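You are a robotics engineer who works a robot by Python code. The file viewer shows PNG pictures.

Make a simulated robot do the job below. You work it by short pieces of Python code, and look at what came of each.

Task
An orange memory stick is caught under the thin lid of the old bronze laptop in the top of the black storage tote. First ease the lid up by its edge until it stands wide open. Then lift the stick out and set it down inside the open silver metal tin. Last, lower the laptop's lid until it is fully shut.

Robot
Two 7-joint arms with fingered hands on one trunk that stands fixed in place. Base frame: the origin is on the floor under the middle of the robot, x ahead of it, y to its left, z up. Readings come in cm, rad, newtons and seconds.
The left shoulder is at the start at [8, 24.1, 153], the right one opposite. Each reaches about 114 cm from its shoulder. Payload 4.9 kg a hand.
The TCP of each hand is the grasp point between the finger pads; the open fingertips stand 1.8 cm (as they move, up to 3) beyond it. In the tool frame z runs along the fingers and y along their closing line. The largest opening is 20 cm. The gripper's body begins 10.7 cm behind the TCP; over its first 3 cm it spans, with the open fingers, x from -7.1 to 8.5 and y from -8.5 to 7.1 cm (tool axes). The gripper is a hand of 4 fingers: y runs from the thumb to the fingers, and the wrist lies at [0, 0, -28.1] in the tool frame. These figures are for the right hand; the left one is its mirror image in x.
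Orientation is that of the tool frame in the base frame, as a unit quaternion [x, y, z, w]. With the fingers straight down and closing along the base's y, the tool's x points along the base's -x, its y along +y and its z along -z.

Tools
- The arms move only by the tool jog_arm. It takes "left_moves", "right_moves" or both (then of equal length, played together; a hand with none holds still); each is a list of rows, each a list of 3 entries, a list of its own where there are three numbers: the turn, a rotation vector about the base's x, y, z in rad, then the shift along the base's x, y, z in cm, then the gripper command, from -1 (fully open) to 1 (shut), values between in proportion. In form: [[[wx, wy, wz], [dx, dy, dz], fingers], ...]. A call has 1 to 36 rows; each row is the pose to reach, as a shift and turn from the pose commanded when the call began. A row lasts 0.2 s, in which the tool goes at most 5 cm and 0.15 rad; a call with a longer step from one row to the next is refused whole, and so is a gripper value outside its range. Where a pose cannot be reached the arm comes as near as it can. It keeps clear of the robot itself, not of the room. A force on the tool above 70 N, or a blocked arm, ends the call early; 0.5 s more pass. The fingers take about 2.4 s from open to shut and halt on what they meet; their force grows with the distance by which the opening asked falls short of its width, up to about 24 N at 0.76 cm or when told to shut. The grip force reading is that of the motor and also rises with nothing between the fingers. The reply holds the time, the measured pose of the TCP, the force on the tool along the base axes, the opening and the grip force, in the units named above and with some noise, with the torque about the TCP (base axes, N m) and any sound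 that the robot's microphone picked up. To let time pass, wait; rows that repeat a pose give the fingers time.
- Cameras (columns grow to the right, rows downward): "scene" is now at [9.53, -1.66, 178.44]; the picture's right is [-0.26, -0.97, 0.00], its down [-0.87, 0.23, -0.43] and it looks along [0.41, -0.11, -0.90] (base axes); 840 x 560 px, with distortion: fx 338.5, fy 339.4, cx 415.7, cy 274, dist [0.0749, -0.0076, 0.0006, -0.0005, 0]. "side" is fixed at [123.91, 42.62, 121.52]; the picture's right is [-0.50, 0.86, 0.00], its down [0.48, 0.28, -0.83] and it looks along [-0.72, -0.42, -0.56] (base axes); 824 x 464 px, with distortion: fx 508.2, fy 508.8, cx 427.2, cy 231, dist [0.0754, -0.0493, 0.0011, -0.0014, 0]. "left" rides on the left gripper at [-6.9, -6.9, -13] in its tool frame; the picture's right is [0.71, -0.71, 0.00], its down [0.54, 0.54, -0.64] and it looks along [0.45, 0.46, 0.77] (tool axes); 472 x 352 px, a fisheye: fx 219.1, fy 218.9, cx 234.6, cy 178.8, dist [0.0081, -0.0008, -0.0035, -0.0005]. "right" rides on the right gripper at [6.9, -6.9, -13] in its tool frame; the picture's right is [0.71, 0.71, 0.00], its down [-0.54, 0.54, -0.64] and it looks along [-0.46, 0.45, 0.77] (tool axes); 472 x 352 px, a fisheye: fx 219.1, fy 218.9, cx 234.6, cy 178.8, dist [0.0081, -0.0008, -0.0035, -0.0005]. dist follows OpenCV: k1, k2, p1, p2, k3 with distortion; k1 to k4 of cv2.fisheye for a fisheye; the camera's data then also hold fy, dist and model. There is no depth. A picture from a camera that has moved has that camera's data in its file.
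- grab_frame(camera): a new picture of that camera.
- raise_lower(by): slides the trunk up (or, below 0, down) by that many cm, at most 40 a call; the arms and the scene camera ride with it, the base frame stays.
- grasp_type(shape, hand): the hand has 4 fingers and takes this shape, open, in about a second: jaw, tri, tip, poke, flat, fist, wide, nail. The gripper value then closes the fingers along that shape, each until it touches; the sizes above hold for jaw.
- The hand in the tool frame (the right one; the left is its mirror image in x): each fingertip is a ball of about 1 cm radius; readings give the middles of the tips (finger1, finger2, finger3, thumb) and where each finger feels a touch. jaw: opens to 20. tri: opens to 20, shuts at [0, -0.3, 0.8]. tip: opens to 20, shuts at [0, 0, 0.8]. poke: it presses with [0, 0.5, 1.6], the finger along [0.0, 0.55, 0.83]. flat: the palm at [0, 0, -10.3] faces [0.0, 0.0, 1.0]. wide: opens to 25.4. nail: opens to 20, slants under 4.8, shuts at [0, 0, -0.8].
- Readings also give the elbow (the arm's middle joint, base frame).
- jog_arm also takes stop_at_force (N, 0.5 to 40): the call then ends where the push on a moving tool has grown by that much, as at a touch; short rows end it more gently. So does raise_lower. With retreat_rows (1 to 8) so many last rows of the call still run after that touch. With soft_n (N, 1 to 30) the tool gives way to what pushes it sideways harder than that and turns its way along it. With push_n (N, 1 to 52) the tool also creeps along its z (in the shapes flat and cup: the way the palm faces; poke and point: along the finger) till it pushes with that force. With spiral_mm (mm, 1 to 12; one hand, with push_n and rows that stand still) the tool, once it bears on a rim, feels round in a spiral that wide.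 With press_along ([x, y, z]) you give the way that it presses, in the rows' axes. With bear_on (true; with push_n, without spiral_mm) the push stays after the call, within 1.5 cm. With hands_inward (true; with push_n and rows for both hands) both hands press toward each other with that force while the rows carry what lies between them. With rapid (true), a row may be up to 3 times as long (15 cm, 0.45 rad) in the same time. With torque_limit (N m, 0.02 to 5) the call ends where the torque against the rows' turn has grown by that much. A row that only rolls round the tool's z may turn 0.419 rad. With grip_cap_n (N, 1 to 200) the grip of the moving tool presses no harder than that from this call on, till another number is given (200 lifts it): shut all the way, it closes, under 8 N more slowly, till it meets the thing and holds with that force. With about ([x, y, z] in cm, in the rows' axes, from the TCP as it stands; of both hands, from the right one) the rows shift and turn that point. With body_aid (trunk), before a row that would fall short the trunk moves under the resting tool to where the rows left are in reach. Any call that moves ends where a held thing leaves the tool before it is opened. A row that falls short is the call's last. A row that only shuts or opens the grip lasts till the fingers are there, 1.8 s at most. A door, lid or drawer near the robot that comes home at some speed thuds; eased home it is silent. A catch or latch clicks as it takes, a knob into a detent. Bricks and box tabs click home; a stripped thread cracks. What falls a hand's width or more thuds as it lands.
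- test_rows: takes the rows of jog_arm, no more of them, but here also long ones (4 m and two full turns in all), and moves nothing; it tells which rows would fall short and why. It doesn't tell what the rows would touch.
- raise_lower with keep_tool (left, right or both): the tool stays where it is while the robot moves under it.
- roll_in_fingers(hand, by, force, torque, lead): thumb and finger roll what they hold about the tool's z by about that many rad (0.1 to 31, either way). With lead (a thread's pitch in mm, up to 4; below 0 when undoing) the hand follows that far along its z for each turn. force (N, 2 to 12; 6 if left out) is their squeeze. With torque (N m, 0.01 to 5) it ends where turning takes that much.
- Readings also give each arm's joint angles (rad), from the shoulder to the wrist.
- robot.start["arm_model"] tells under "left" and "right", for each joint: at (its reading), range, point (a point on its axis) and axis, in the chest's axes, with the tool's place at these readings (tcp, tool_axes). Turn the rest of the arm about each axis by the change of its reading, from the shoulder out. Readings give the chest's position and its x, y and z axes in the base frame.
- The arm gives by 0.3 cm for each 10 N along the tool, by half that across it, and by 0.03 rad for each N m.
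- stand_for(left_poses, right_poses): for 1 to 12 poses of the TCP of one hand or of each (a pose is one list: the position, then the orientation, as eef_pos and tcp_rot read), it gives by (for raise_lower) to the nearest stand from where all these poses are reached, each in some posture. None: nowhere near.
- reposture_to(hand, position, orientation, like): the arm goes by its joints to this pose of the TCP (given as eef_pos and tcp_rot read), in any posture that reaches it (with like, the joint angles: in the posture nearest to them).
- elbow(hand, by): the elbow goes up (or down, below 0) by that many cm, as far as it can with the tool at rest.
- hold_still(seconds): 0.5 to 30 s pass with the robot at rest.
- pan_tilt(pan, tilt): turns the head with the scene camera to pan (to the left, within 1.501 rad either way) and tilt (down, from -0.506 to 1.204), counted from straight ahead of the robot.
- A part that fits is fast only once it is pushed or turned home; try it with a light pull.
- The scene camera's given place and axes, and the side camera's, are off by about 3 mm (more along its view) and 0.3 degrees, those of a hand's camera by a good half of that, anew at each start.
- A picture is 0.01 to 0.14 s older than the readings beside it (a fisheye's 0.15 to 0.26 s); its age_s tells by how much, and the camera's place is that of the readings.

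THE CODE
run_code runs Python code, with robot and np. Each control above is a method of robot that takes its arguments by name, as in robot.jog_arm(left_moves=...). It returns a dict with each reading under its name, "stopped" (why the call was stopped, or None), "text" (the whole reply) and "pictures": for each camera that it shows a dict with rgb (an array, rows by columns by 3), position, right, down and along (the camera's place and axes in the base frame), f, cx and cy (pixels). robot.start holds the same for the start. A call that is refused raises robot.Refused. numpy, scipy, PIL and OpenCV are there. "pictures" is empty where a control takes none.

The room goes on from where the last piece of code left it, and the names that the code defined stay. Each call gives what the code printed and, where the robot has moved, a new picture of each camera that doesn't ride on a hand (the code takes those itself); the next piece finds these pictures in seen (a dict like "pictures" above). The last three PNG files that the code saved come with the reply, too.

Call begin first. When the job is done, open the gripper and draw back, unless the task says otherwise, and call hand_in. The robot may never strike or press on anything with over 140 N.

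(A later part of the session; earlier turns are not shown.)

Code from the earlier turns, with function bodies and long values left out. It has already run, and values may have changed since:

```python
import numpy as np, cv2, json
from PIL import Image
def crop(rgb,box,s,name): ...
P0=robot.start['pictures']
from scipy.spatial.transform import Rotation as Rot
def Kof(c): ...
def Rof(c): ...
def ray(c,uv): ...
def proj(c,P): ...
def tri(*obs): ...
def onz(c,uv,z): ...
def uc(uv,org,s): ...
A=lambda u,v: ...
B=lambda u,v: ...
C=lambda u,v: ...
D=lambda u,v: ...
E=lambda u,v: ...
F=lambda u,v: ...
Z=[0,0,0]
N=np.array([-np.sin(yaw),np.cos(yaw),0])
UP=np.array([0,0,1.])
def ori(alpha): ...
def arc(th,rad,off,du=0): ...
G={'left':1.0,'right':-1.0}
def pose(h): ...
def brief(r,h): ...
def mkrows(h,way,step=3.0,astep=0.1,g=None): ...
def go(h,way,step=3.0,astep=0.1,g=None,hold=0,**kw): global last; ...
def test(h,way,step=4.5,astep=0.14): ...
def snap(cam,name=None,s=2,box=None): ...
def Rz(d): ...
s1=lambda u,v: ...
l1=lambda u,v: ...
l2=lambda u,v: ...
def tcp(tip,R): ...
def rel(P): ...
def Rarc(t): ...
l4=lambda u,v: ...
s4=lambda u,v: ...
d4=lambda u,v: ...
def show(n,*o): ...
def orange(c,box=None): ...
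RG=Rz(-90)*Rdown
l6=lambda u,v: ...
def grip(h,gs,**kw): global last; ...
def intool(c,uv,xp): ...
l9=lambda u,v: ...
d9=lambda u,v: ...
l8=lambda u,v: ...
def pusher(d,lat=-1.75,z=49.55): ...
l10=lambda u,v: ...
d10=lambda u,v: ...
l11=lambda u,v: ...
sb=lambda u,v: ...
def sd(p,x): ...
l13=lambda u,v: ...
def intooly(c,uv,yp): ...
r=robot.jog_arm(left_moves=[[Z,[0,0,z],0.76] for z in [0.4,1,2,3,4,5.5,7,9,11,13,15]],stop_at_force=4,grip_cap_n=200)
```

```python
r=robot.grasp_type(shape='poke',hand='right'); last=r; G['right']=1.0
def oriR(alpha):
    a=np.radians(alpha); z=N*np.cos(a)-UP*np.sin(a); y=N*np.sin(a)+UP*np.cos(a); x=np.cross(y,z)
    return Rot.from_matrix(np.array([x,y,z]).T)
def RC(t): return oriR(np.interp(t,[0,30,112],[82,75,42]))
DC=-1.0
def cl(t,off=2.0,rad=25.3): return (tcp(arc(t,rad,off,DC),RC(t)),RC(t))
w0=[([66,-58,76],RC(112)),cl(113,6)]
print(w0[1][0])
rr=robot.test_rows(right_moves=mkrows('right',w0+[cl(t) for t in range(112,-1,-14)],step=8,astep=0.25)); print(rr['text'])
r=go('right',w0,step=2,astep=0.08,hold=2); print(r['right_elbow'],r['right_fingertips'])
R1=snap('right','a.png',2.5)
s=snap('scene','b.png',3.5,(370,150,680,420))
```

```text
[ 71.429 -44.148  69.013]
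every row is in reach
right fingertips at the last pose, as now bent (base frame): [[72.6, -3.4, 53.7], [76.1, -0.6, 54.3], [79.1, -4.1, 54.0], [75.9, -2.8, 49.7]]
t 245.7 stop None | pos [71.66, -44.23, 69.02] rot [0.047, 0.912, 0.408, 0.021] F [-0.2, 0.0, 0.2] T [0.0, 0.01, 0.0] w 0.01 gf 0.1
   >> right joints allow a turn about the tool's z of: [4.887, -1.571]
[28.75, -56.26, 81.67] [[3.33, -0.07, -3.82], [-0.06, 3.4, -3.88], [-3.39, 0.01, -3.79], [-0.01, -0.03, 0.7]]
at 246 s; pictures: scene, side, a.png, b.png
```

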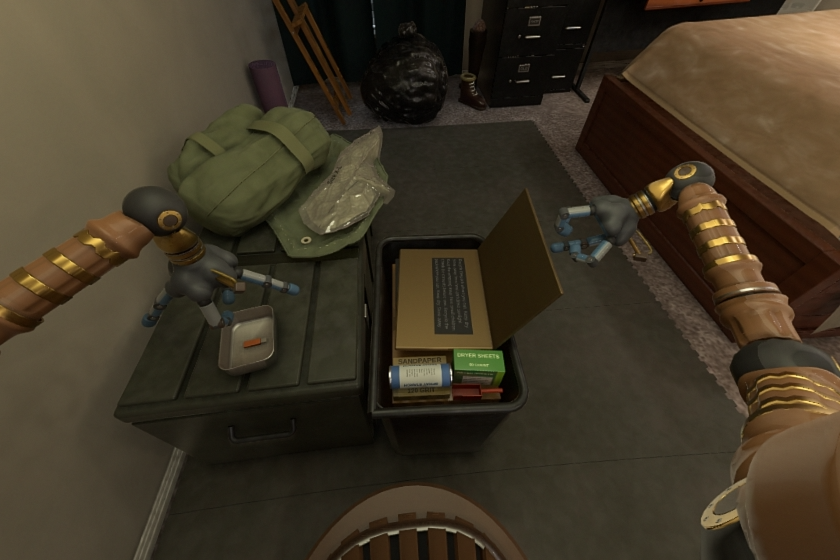

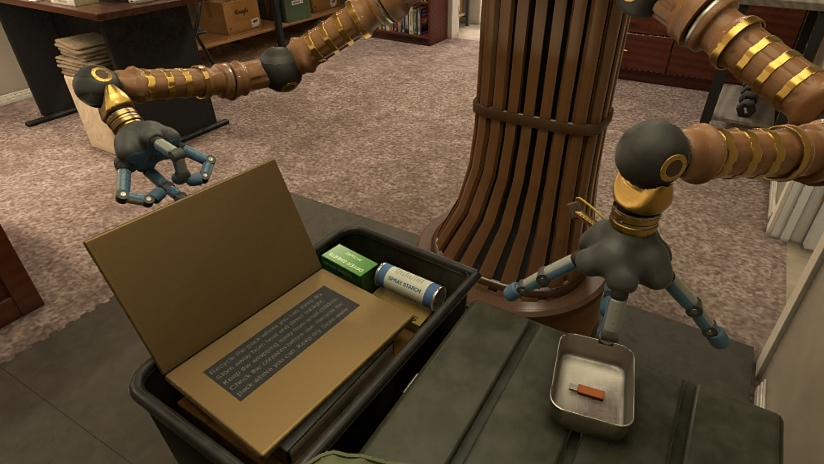

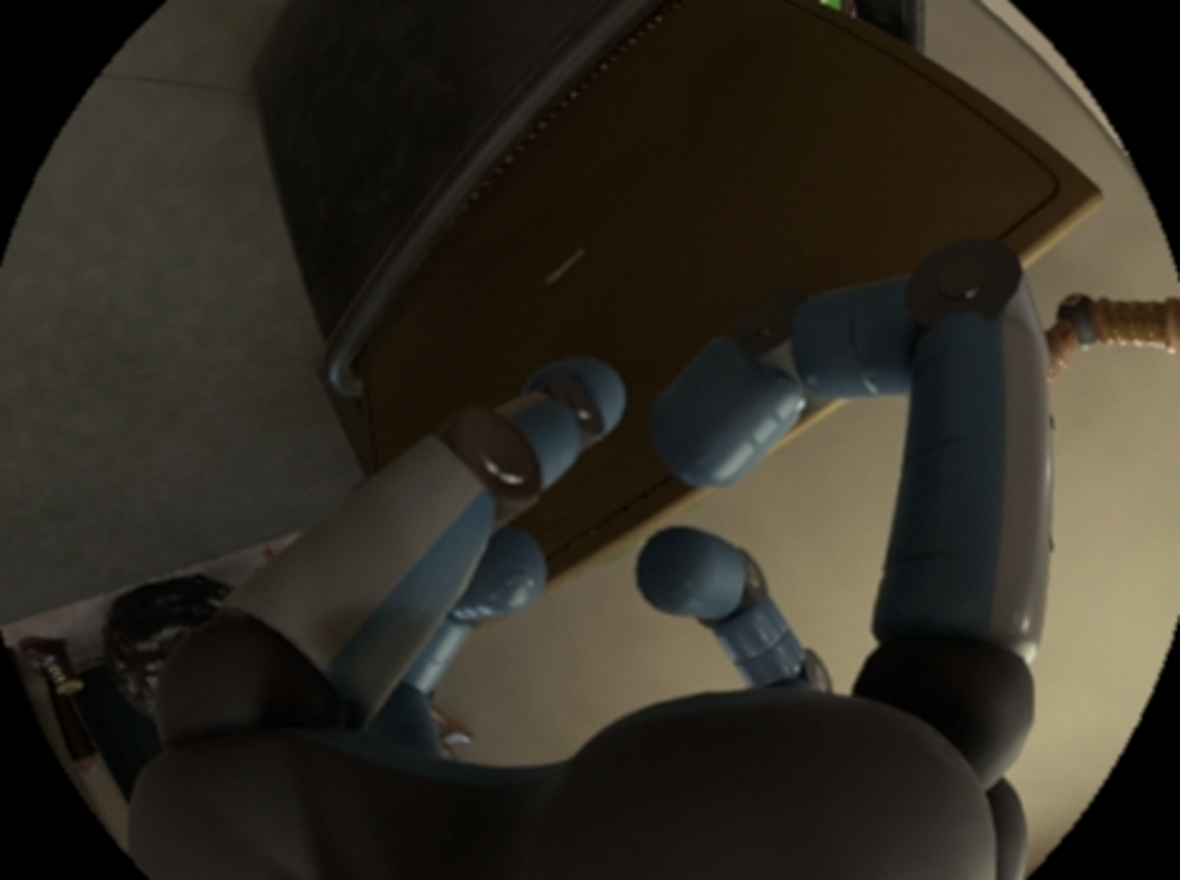

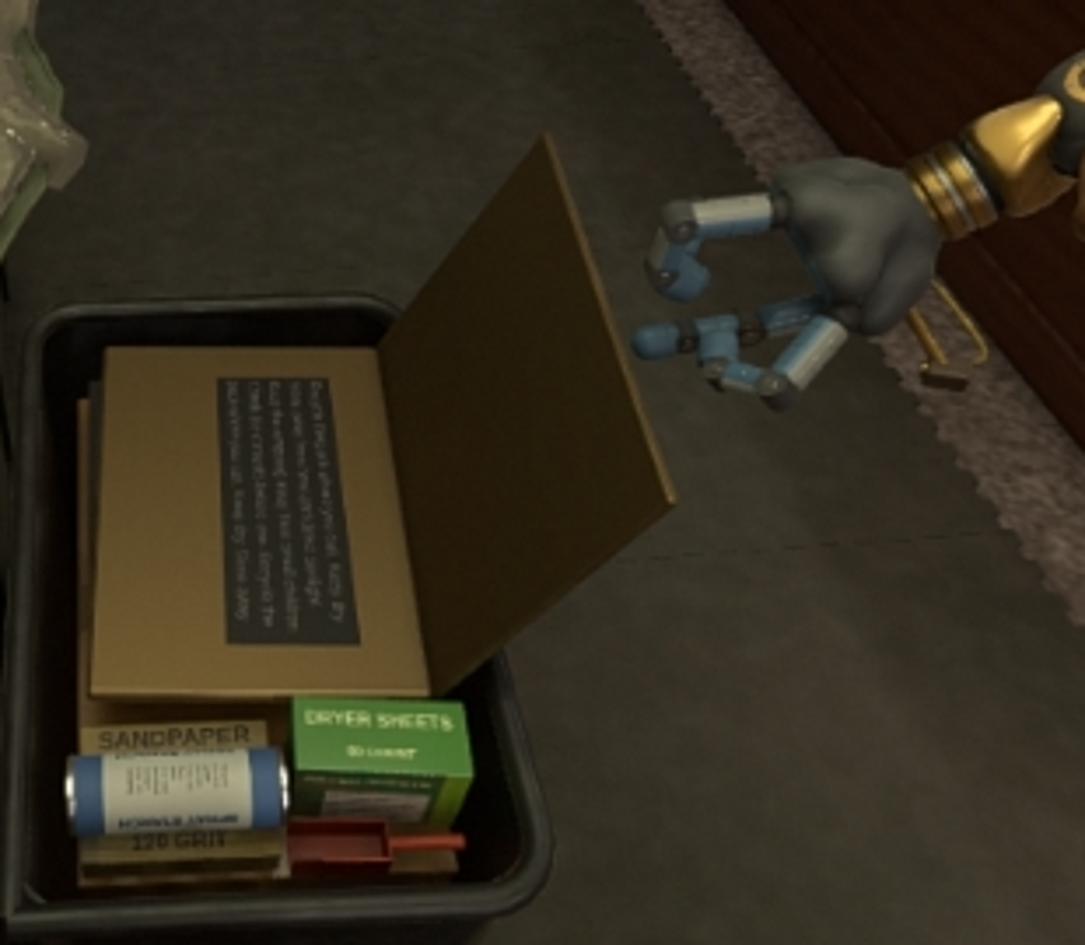

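```python
r=go('right',[cl(113,2.5)]+[cl(t) for t in range(111,98,-3)],step=0.6,stop_at_force=9,hold=2)
if not r['stopped']:
    r=go('right',[cl(t) for t in range(96,77,-3)],step=0.8,stop_at_force=7,hold=2)
if not r['stopped']:
    r=go('right',[cl(t) for t in range(75,56,-3)],step=0.8,stop_at_force=7,hold=2)
p,R=pose('right'); print(rel(p+R.apply([0,0,0.85])),r['right_elbow'])
s=snap('scene','b.png',4,(340,170,600,420))
s=snap('side','c.png',3,(100,120,480,464))
```

```text
t 250.7 stop None | pos [72.17, -34.76, 72.84] rot [0.051, 0.931, 0.361, 0.019] F [-0.2, -4.4, -2.3] T [-0.07, -0.03, -0.01] w 0.01 gf 0.1
   >> right_touch: [-, -, -, [0.03, 0.61, 1.23]]
   >> right joints allow a turn about the tool's z of: [4.189, -1.745]
t 255.3 stop None | pos [73.6, -25.44, 73.51] rot [0.048, 0.953, 0.297, 0.014] F [-0.7, -3.0, 0.1] T [-0.03, 0.03, -0.04] w 0.01 gf 0.0
   >> right_touch: [-, -, -, [0.0, 0.58, 1.42]]
   >> right joints allow a turn about the tool's z of: [4.014, -1.92]
t 259.6 stop None | pos [74.21, -16.43, 70.45] rot [0.05, 0.973, 0.223, 0.013] F [0.1, -2.7, 0.8] T [-0.03, 0.01, -0.01] w 0.01 gf 0.1
   >> right_touch: [-, -, -, [-0.02, 0.0, 1.86]]
   >> right joints allow a turn about the tool's z of: [3.84, -2.269]
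[-1.13  12.187 22.185 25.312 61.219] [38.82, -49.57, 83.86]
at 260 s; pictures: scene, side, b.png, c.png
```

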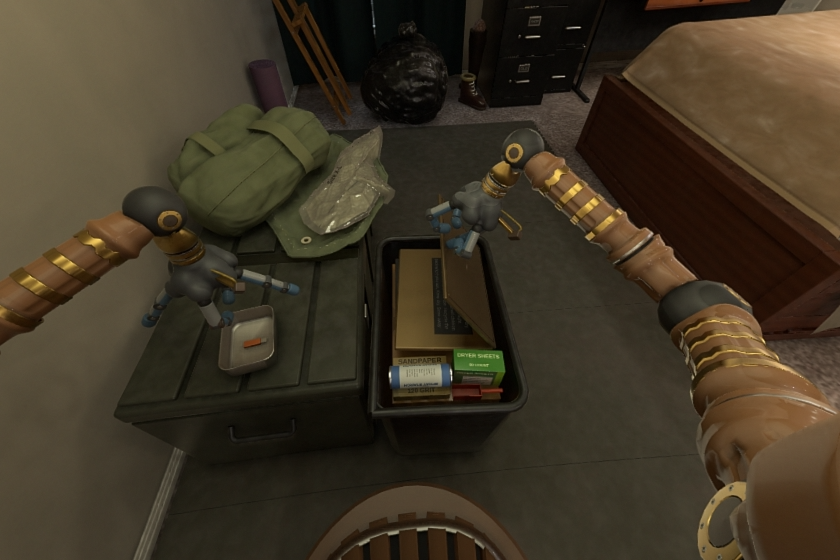

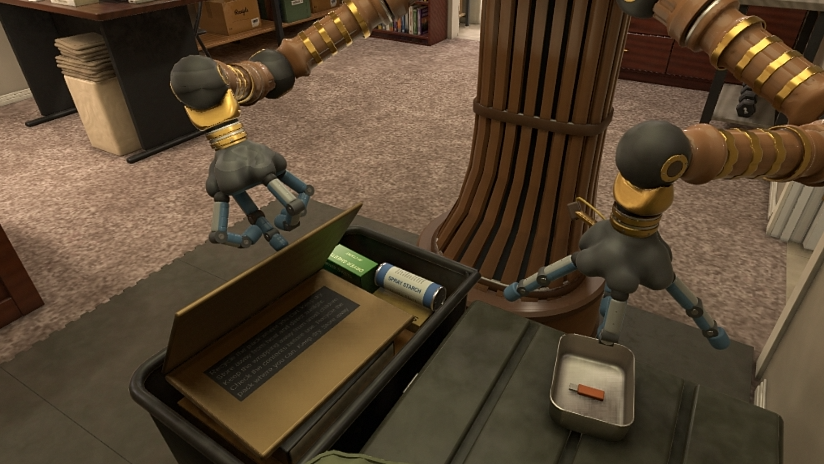

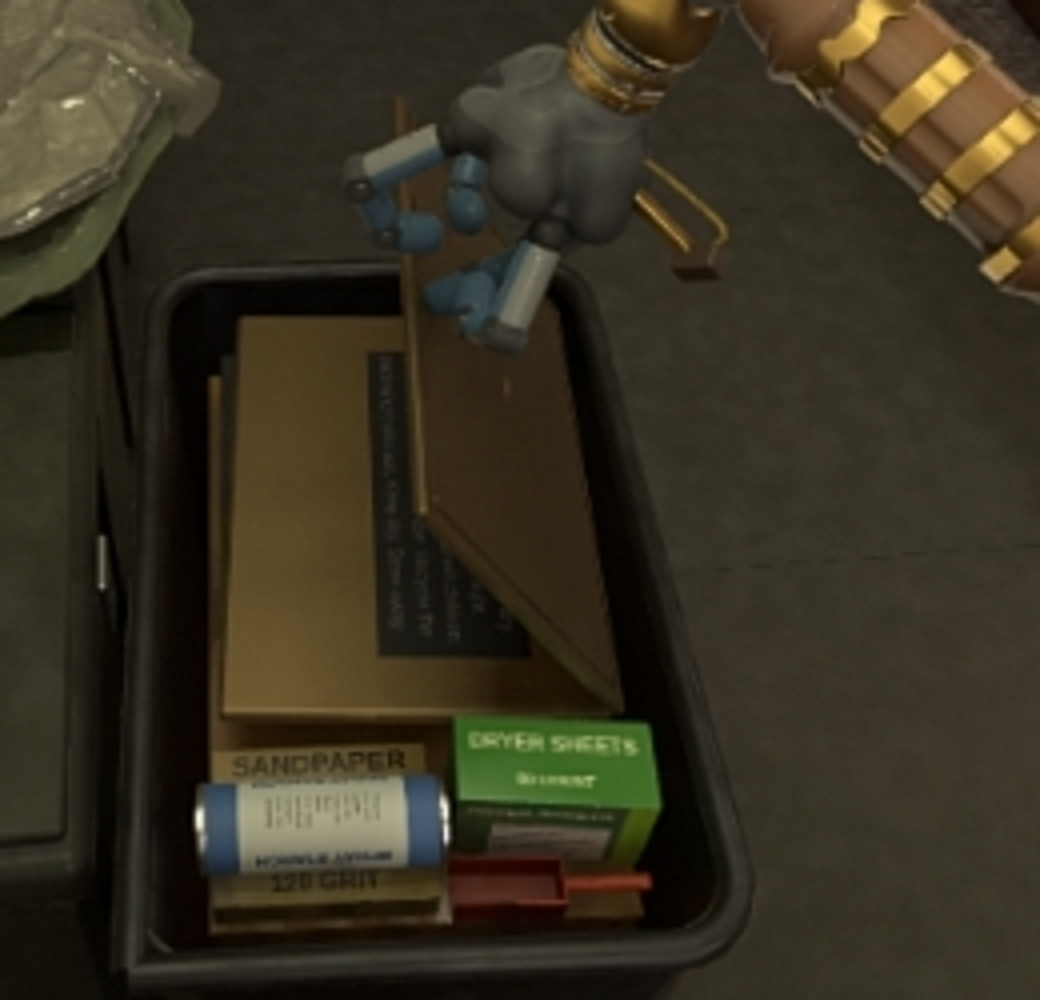

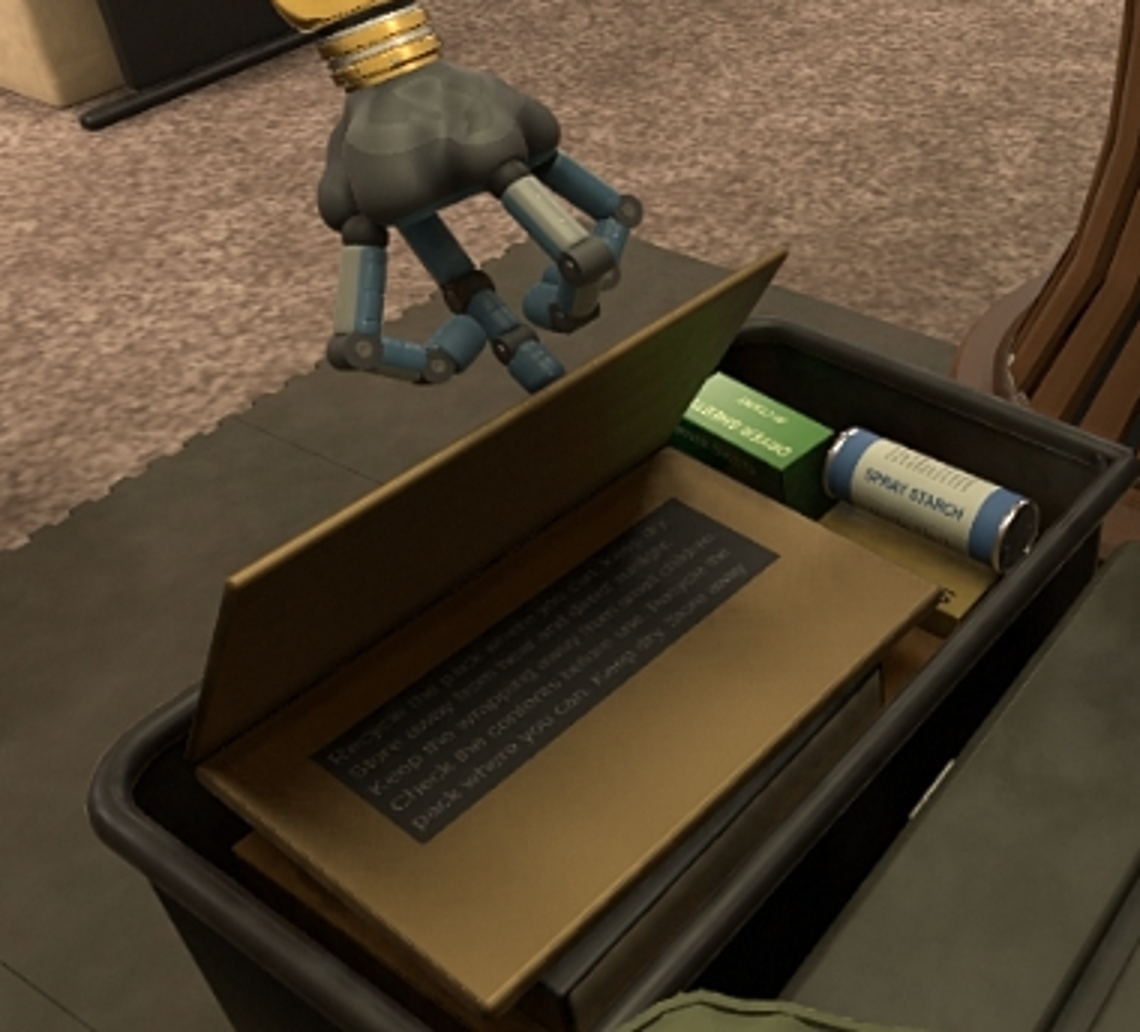

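```python
r=go('right',[cl(t) for t in range(54,29,-3)],step=0.8,stop_at_force=6,hold=2)
if not r['stopped']:
    r=go('right',[cl(t) for t in range(28,7,-2)],step=0.6,stop_at_force=6,hold=2)
p,R=pose('right'); print(rel(p+R.apply([0,0,0.85])),r['right_elbow'])
s=snap('scene','b.png',4,(340,170,600,420))
s=snap('side','c.png',3,(100,170,480,464))
```

```text
t 265.7 stop None | pos [75.4, -7.59, 62.52] rot [0.051, 0.99, 0.131, 0.007] F [-0.2, -0.4, 0.8] T [-0.04, 0.0, 0.02] w 0.01 gf 0.1
   >> right_touch: [-, -, -, [-0.06, -0.19, 1.94]]
   >> right joints allow a turn about the tool's z of: [3.84, -2.269]
t 270.7 stop None | pos [75.65, -3.84, 53.79] rot [0.055, 0.995, 0.085, 0.007] F [0.1, 0.3, 0.5] T [0.01, 0.01, -0.02] w 0.01 gf 0.0
   >> right_touch: [-, -, -, [0.4, -0.24, 1.98]]
   >> right joints allow a turn about the tool's z of: [4.014, -2.443]
[-1.011 24.632  5.452 25.229 12.481] [44.61, -37.53, 82.03]
at 271 s; pictures: scene, side, b.png, c.png
```

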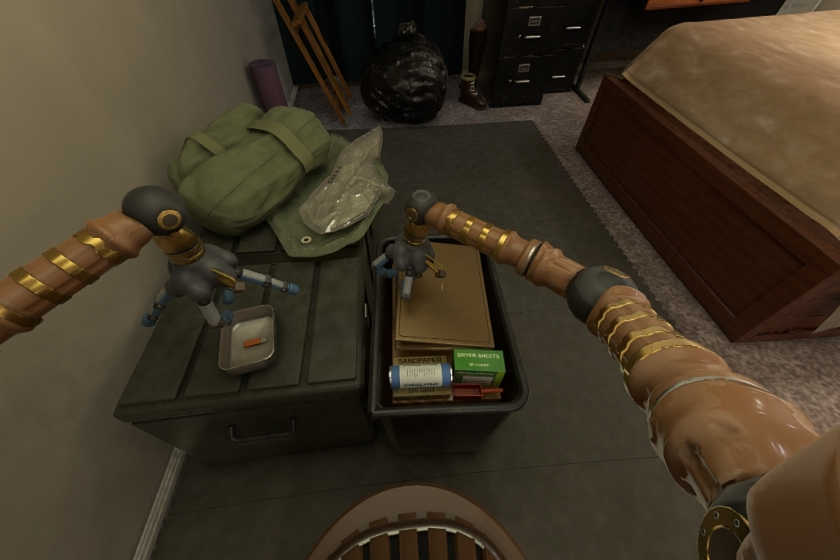

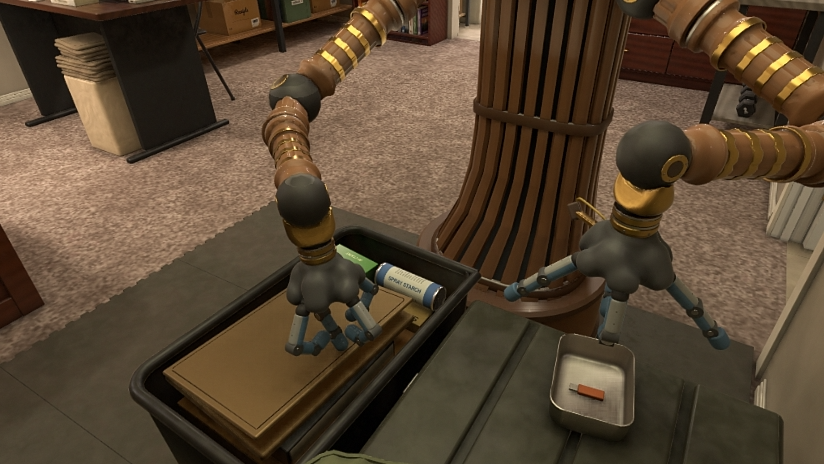

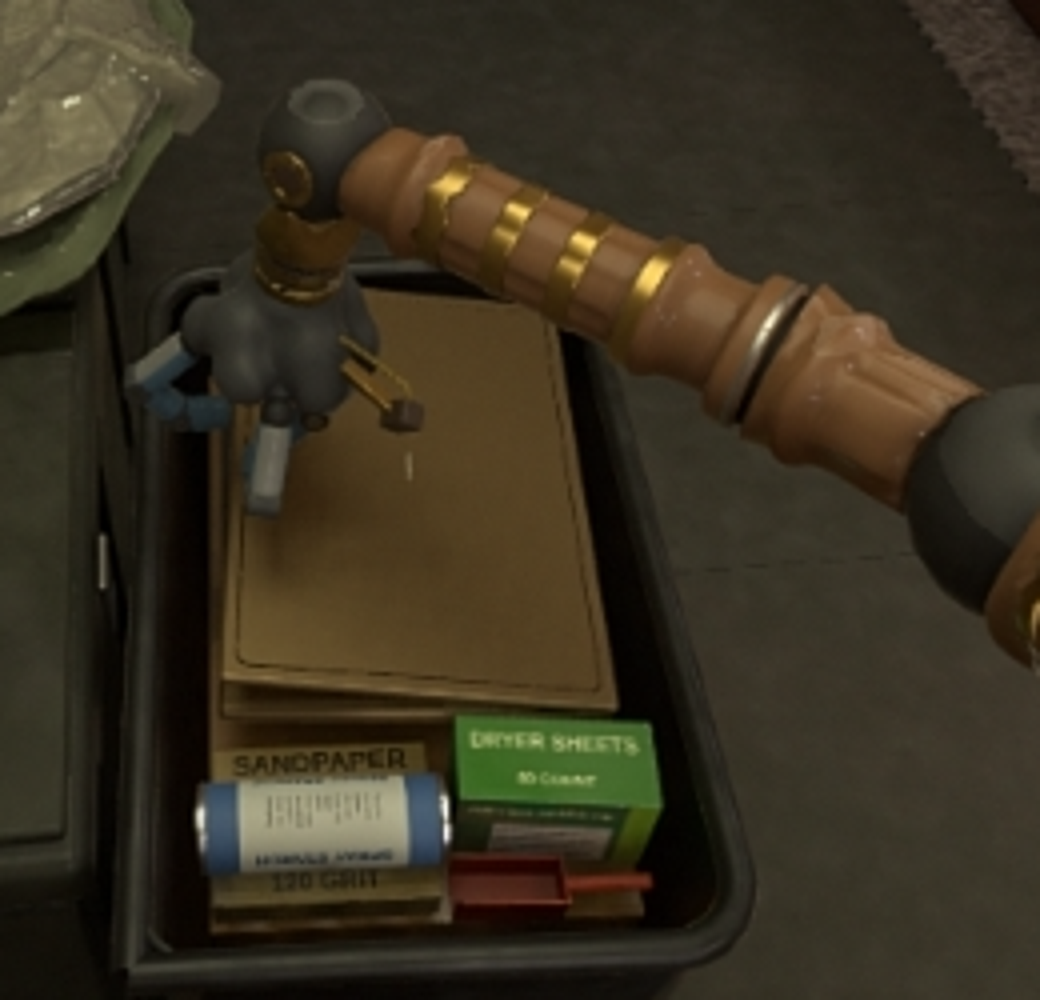

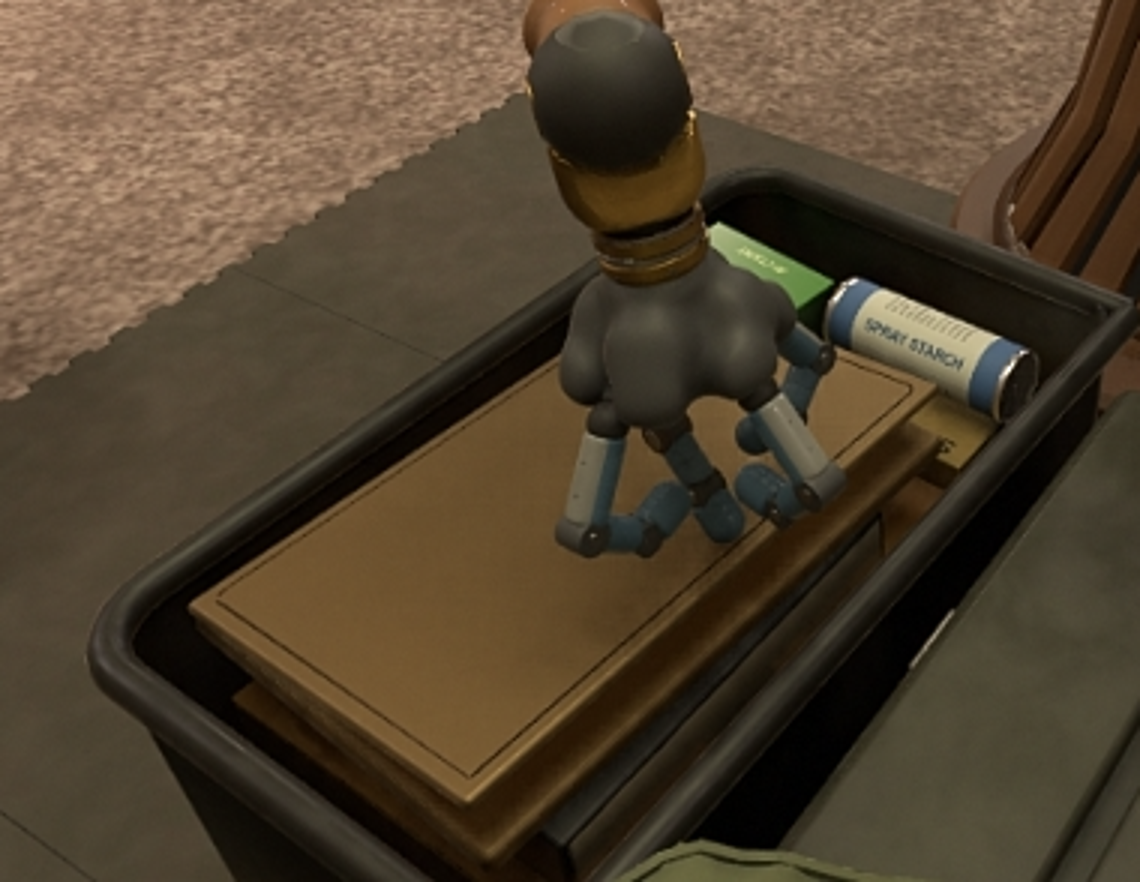

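```python
r=go('right',[cl(t) for t in [6,4,2,0,-2]],step=0.2,stop_at_force=6)
p,R=pose('right'); print(rel(p+R.apply([0,0,0.85])))
r=robot.hold_still(seconds=1); last=r; brief(r,'right')
s=snap('scene','b.png',4,(340,170,600,420))
s=snap('side','c.png',3,(100,170,480,464))
```

```text
t 275.9 stop stopped in row 24 (right hand): the force on the tool changed by as much as was asked; the commanded pose now lies on the row's line, as far along as the tool got | pos [75.63, -3.06, 50.34] rot [0.052, 0.996, 0.07, 0.001] F [-1.0, -0.3, 2.3] T [0.04, 0.01, 0.0] w 0.01 gf 0.0
   >> right_touch: [-, -, -, [-0.28, 0.06, 1.86]]
   >> right joints allow a turn about the tool's z of: [4.014, -2.443]
   >> stopped in row 24 (right hand): the force on the tool changed by as much as was asked; the commanded pose now lies on the row's line, as far along as the tool got
[-1.121 25.38   1.998 25.459  4.502]
t 276.9 stop None | pos [75.66, -3.07, 50.36] rot [0.052, 0.996, 0.071, 0.001] F [0.5, 0.9, 3.3] T [0.04, -0.02, 0.04] w 0.01 gf 0.1
   >> right_touch: [-, -, -, [-0.22, -0.15, 1.82]]
at 277 s; pictures: scene, side, b.png, c.png
```

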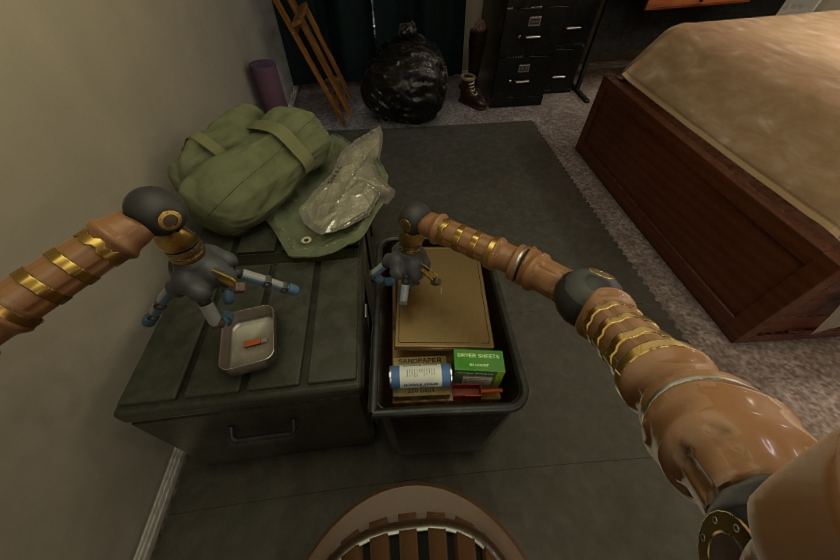

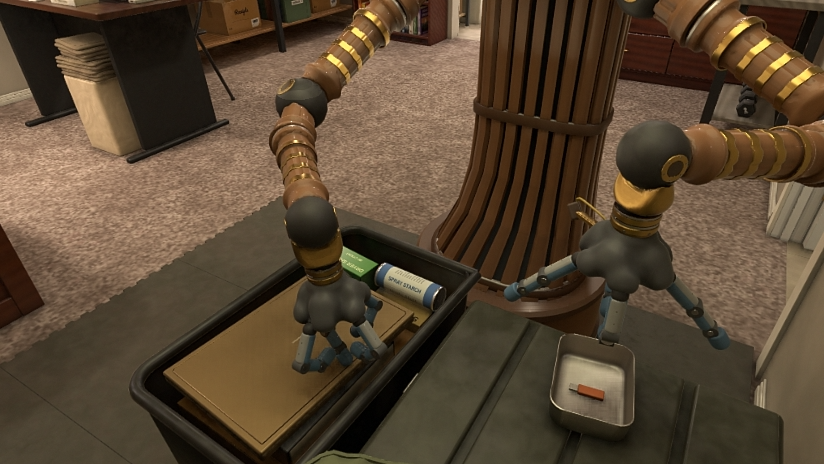

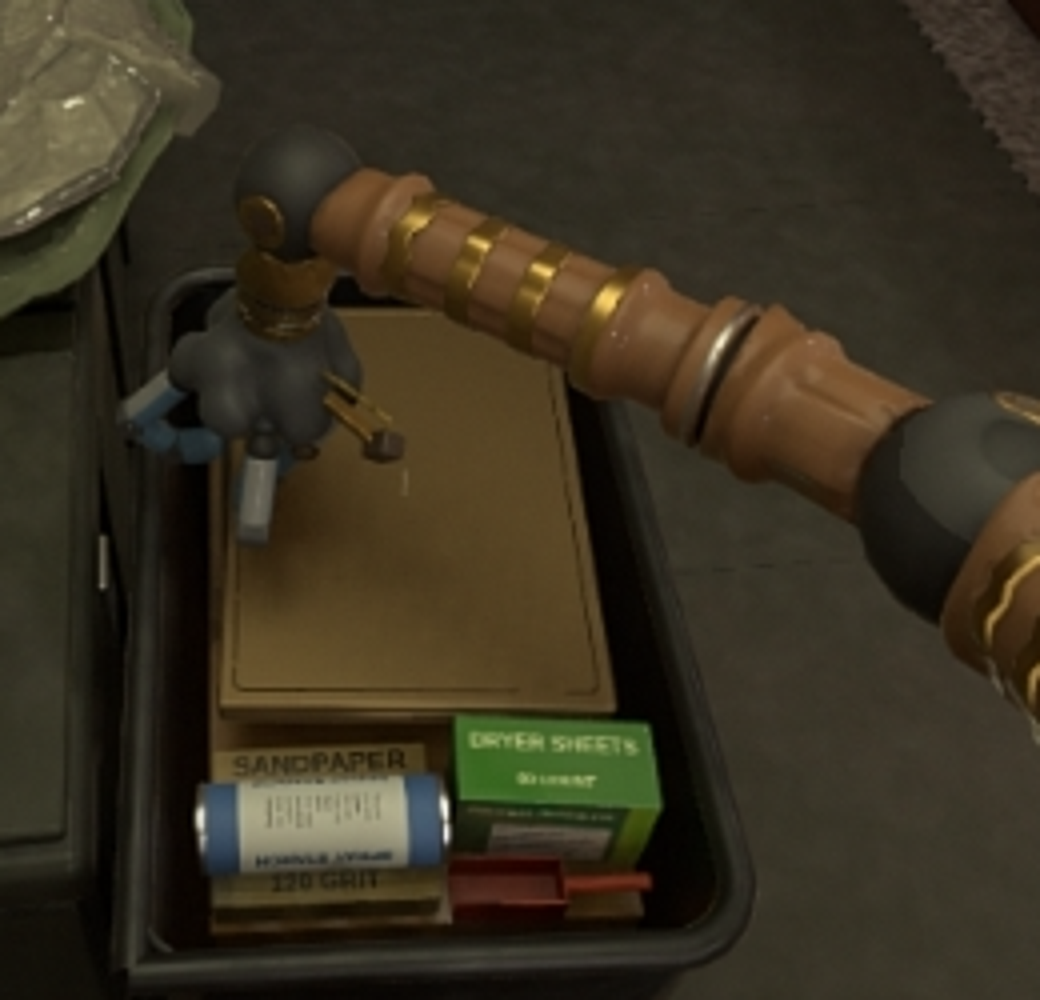

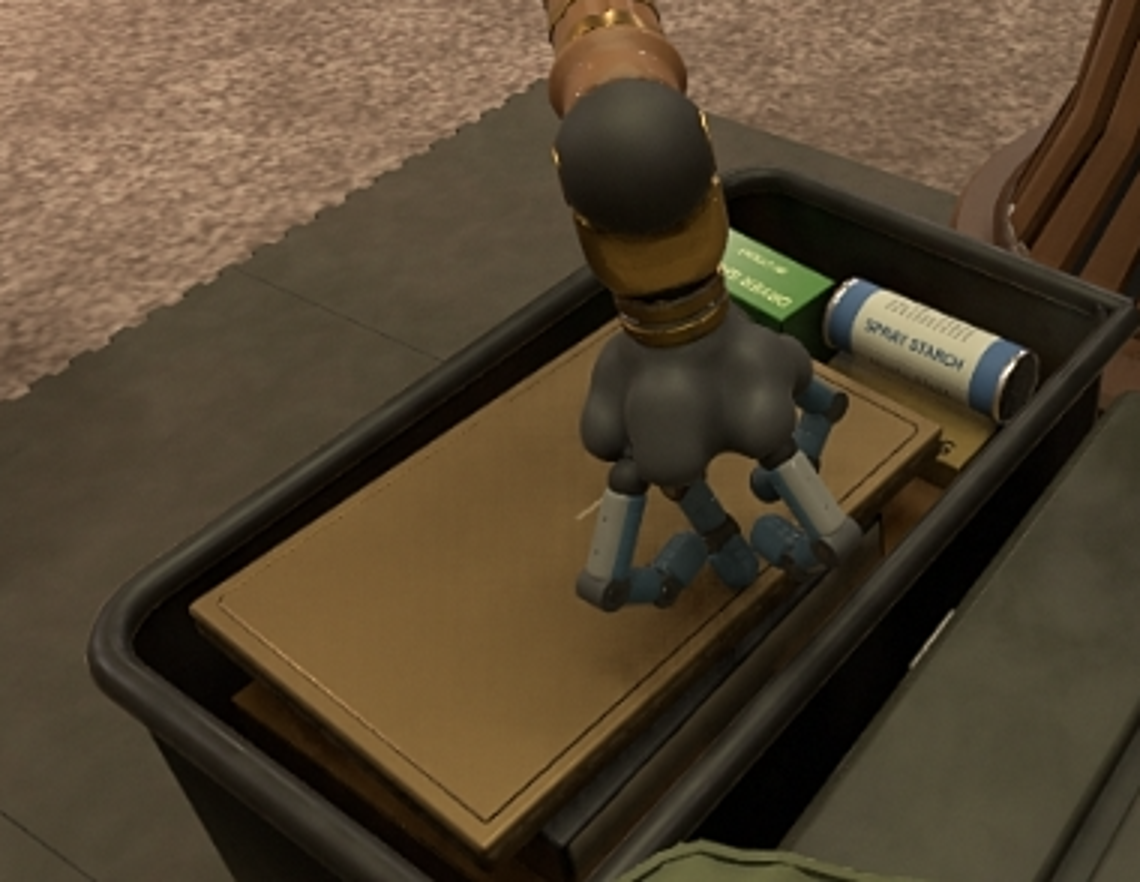

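```python
r=robot.jog_arm(right_moves=[[Z,[0,0,-0.08*i],1.0] for i in range(1,8)],stop_at_force=6); last=r; brief(r,'right')
p,R=pose('right')
r=go('right',[(p+UP*1.0,R)],step=0.3)
r=go('right',[(p+UP*12,R),([62,-50,76],oriR(55))],step=2.5,astep=0.08)
print(r['right_elbow'])
r=robot.grasp_type(shape='poke',hand='left'); last=r; G['left']=1.0
RV=Rz(5)*ori(50)
test('left',[([68,20,68],Rz(-30)*RG),([73,5,58],RV)])
```

```text
t 278.6 stop stopped in row 6 (right hand): the force on the tool changed by as much as was asked; the commanded pose now lies on the row's line, as far along as the tool got | pos [75.68, -3.1, 50.48] rot [0.052, 0.996, 0.07, 0.001] F [-0.5, -0.5, 2.8] T [-0.01, 0.0, -0.01] w 0.01 gf 0.1
   >> right_touch: [-, -, -, [-0.18, -0.01, 1.89]]
   >> right joints allow a turn about the tool's z of: [4.014, -2.443]
   >> stopped in row 6 (right hand): the force on the tool changed by as much as was asked; the commanded pose now lies on the row's line, as far along as the tool got
t 279.9 stop None | pos [75.72, -3.01, 51.22] rot [0.052, 0.996, 0.07, 0.001] F [-0.6, -0.1, 0.4] T [0.01, -0.01, 0.01] w 0.01 gf 0.2
   >> right joints allow a turn about the tool's z of: [4.014, -2.443]
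t 286.2 stop None | pos [62.04, -49.99, 76.04] rot [0.049, 0.953, 0.298, 0.016] F [0.2, -0.6, -0.4] T [0.0, -0.03, 0.01] w 0.01 gf 0.0
   >> right joints allow a turn about the tool's z of: [4.887, -1.745]
[20.03, -63.9, 87.45]
every row is in reach
left fingertips at the last pose, as now bent (base frame): [[69.8, 7.2, 60.7], [73.0, 4.7, 62.7], [76.3, 7.3, 61.0], [73.0, 4.2, 57.8]]
at 288 s; pictures: scene, side
```

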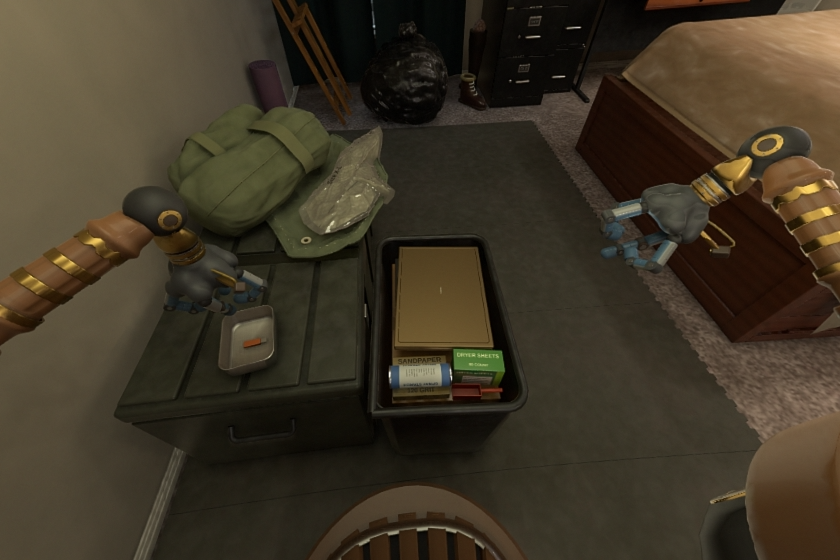

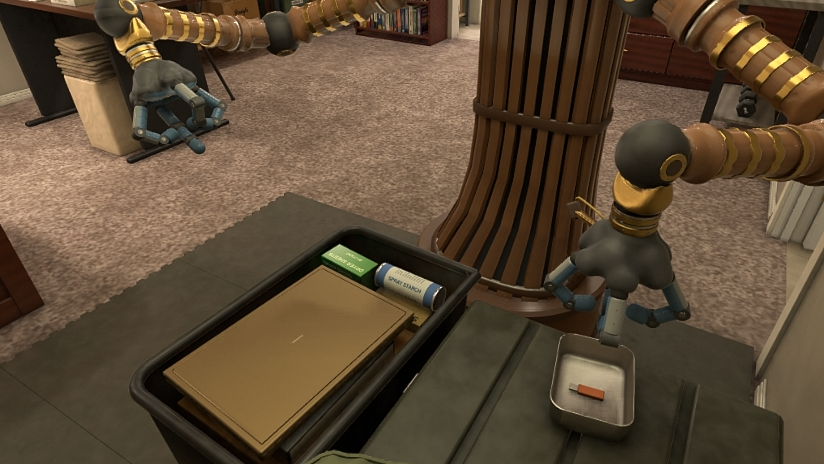

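```python
r=go('left',[([68,20,68],Rz(-30)*RG),([73,5,62],RV)],step=2,astep=0.09)
r=go('left',[([73,2,57],RV)],step=1,stop_at_force=4,hold=2)
L15=snap('left','a.png',3)
s=snap('side','c.png',3.5,(120,220,500,464))
```

```text
t 293.2 stop None | pos [72.94, 4.84, 61.93] rot [0.939, -0.007, -0.006, 0.343] F [0.7, -0.9, 0.2] T [-0.03, 0.01, -0.03] w 0.02 gf 0.0
   >> left joints allow a turn about the tool's z of: [1.92, -4.014]
t 296.9 stop None | pos [73.05, 2.05, 57.2] rot [0.939, -0.007, -0.002, 0.344] F [0.2, -0.6, -0.5] T [-0.01, 0.04, 0.01] w 0.02 gf 0.1
   >> left joints allow a turn about the tool's z of: [1.92, -4.014]
at 297 s; pictures: scene, side, a.png, c.png
```

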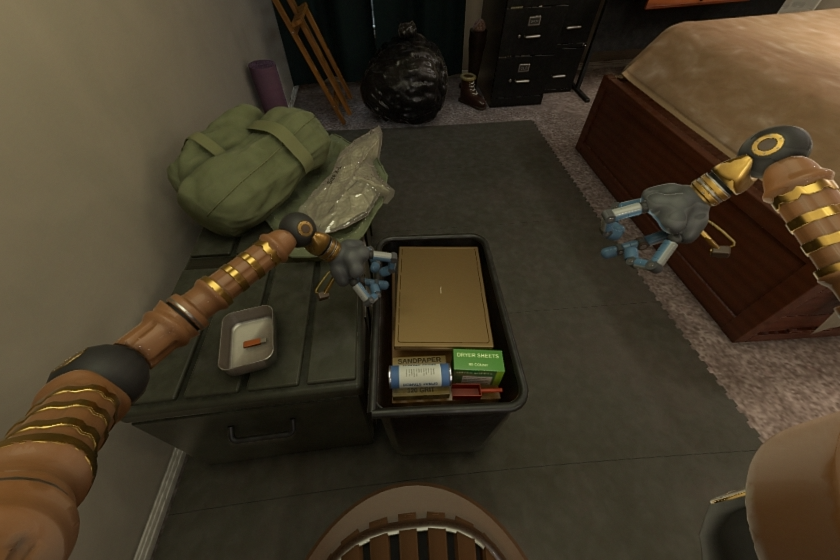

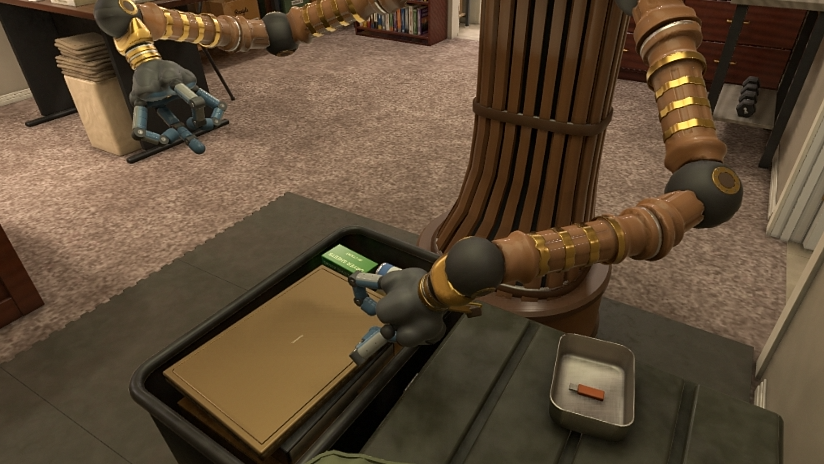

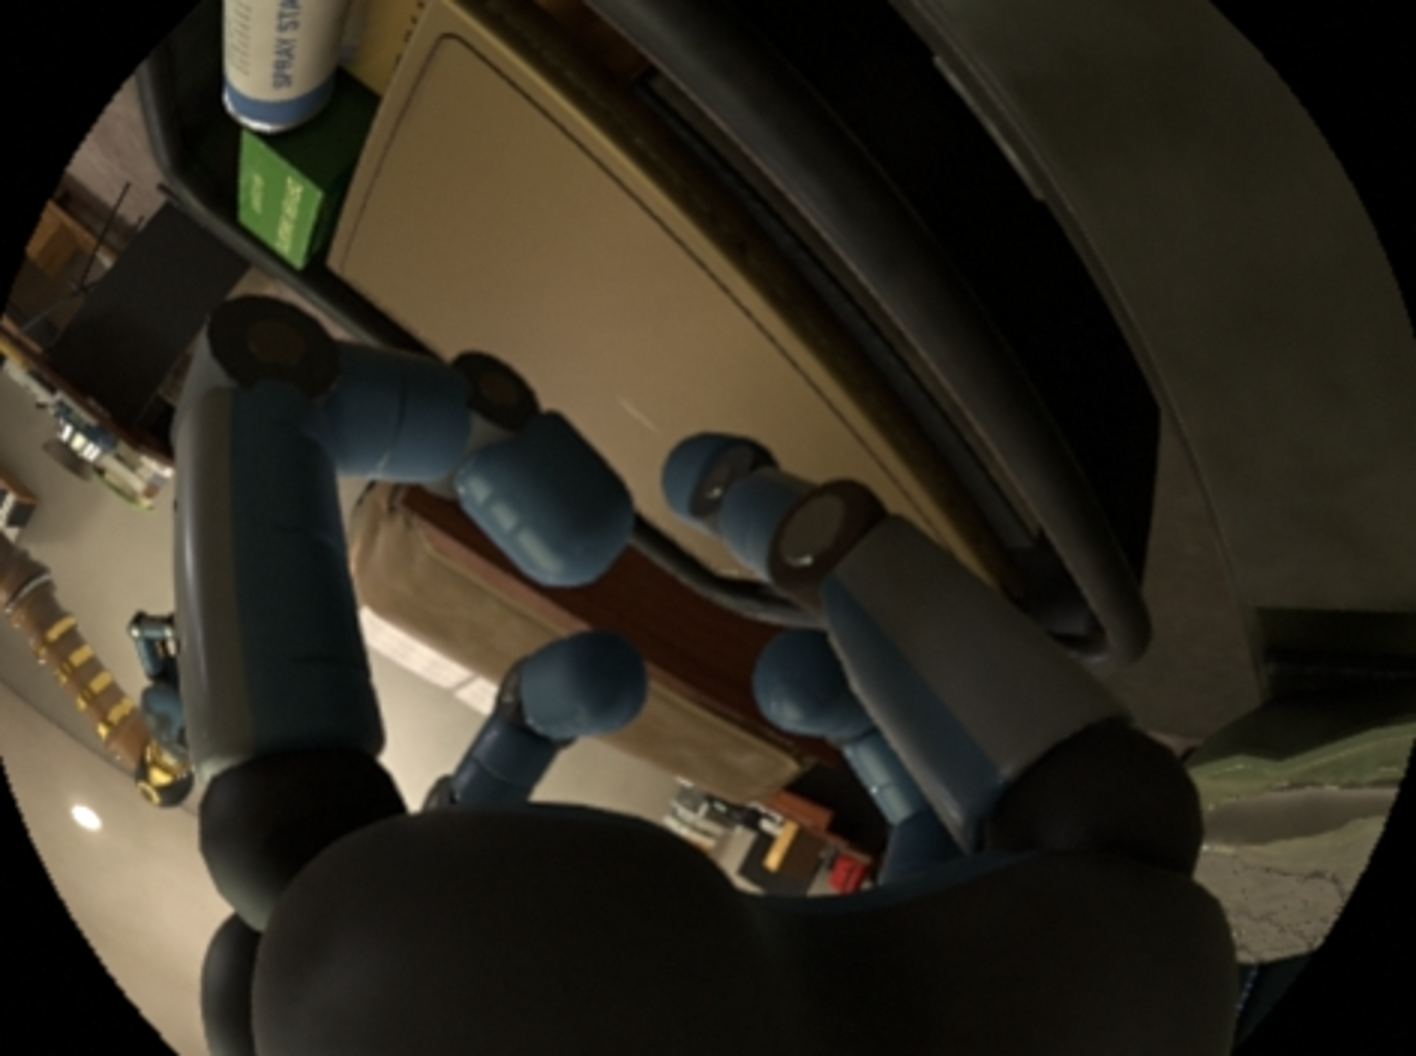

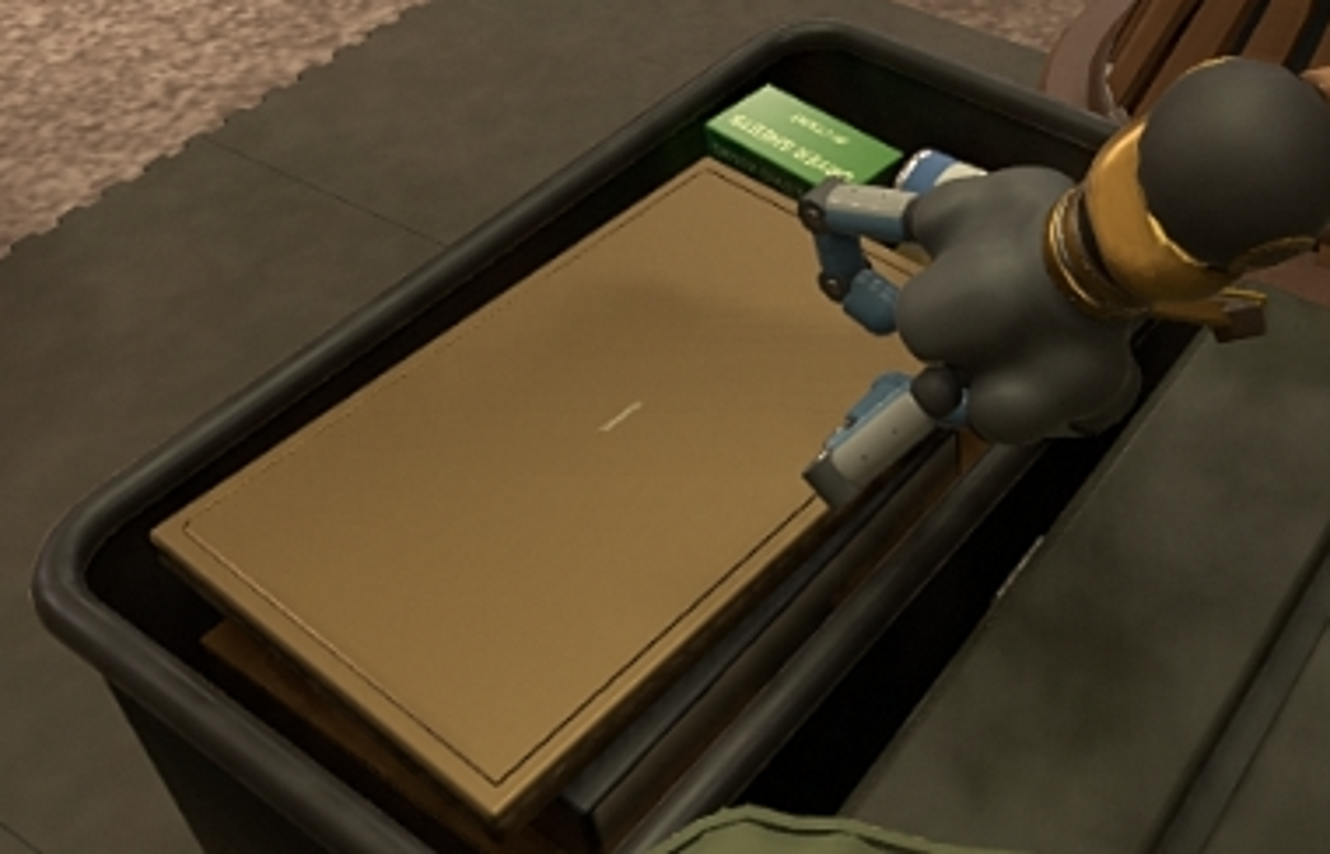

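```python
r=go('left',[([70,8,66],RV),([64,14,76],Rz(15)*ori(50))],step=2)
r=robot.raise_lower(by=20); last=r
r=robot.grasp_type(shape='jaw',hand='left'); r=robot.grasp_type(shape='jaw',hand='right'); last=r; G['left']=G['right']=-1
r=robot.hold_still(seconds=2); last=r; brief(r,'left'); brief(r,'right')
s=snap('side')
a=Image.fromarray(P0['side']['rgb']).crop((110,200,680,464)); b=Image.fromarray(s['rgb']).crop((110,200,680,464))
im=Image.new('RGB',(570,528)); im.paste(a,(0,0)); im.paste(b,(0,264)); im.resize((1254,1162),Image.BICUBIC).save('a.png')
```

```text
t 299.9 stop None | pos [63.9, 14.14, 75.9] rot [0.938, 0.071, 0.029, 0.337] F [-1.1, -0.5, 0.3] T [-0.02, 0.0, 0.05] w 0.02 gf 0.1
   >> left joints allow a turn about the tool's z of: [2.269, -4.363]
t 306.9 stop None | pos [64.08, 13.98, 95.9] rot [0.938, 0.07, 0.027, 0.338] F [-1.4, -0.7, -0.2] T [0.01, 0.01, -0.02] w 19.89 gf 0.0
t 306.9 stop None | pos [62.01, -49.95, 96.2] rot [0.05, 0.953, 0.298, 0.016] F [-0.2, 1.2, 0.4] T [-0.02, -0.02, -0.01] w 19.87 gf 0.2
at 307 s; pictures: scene, side, a.png
```

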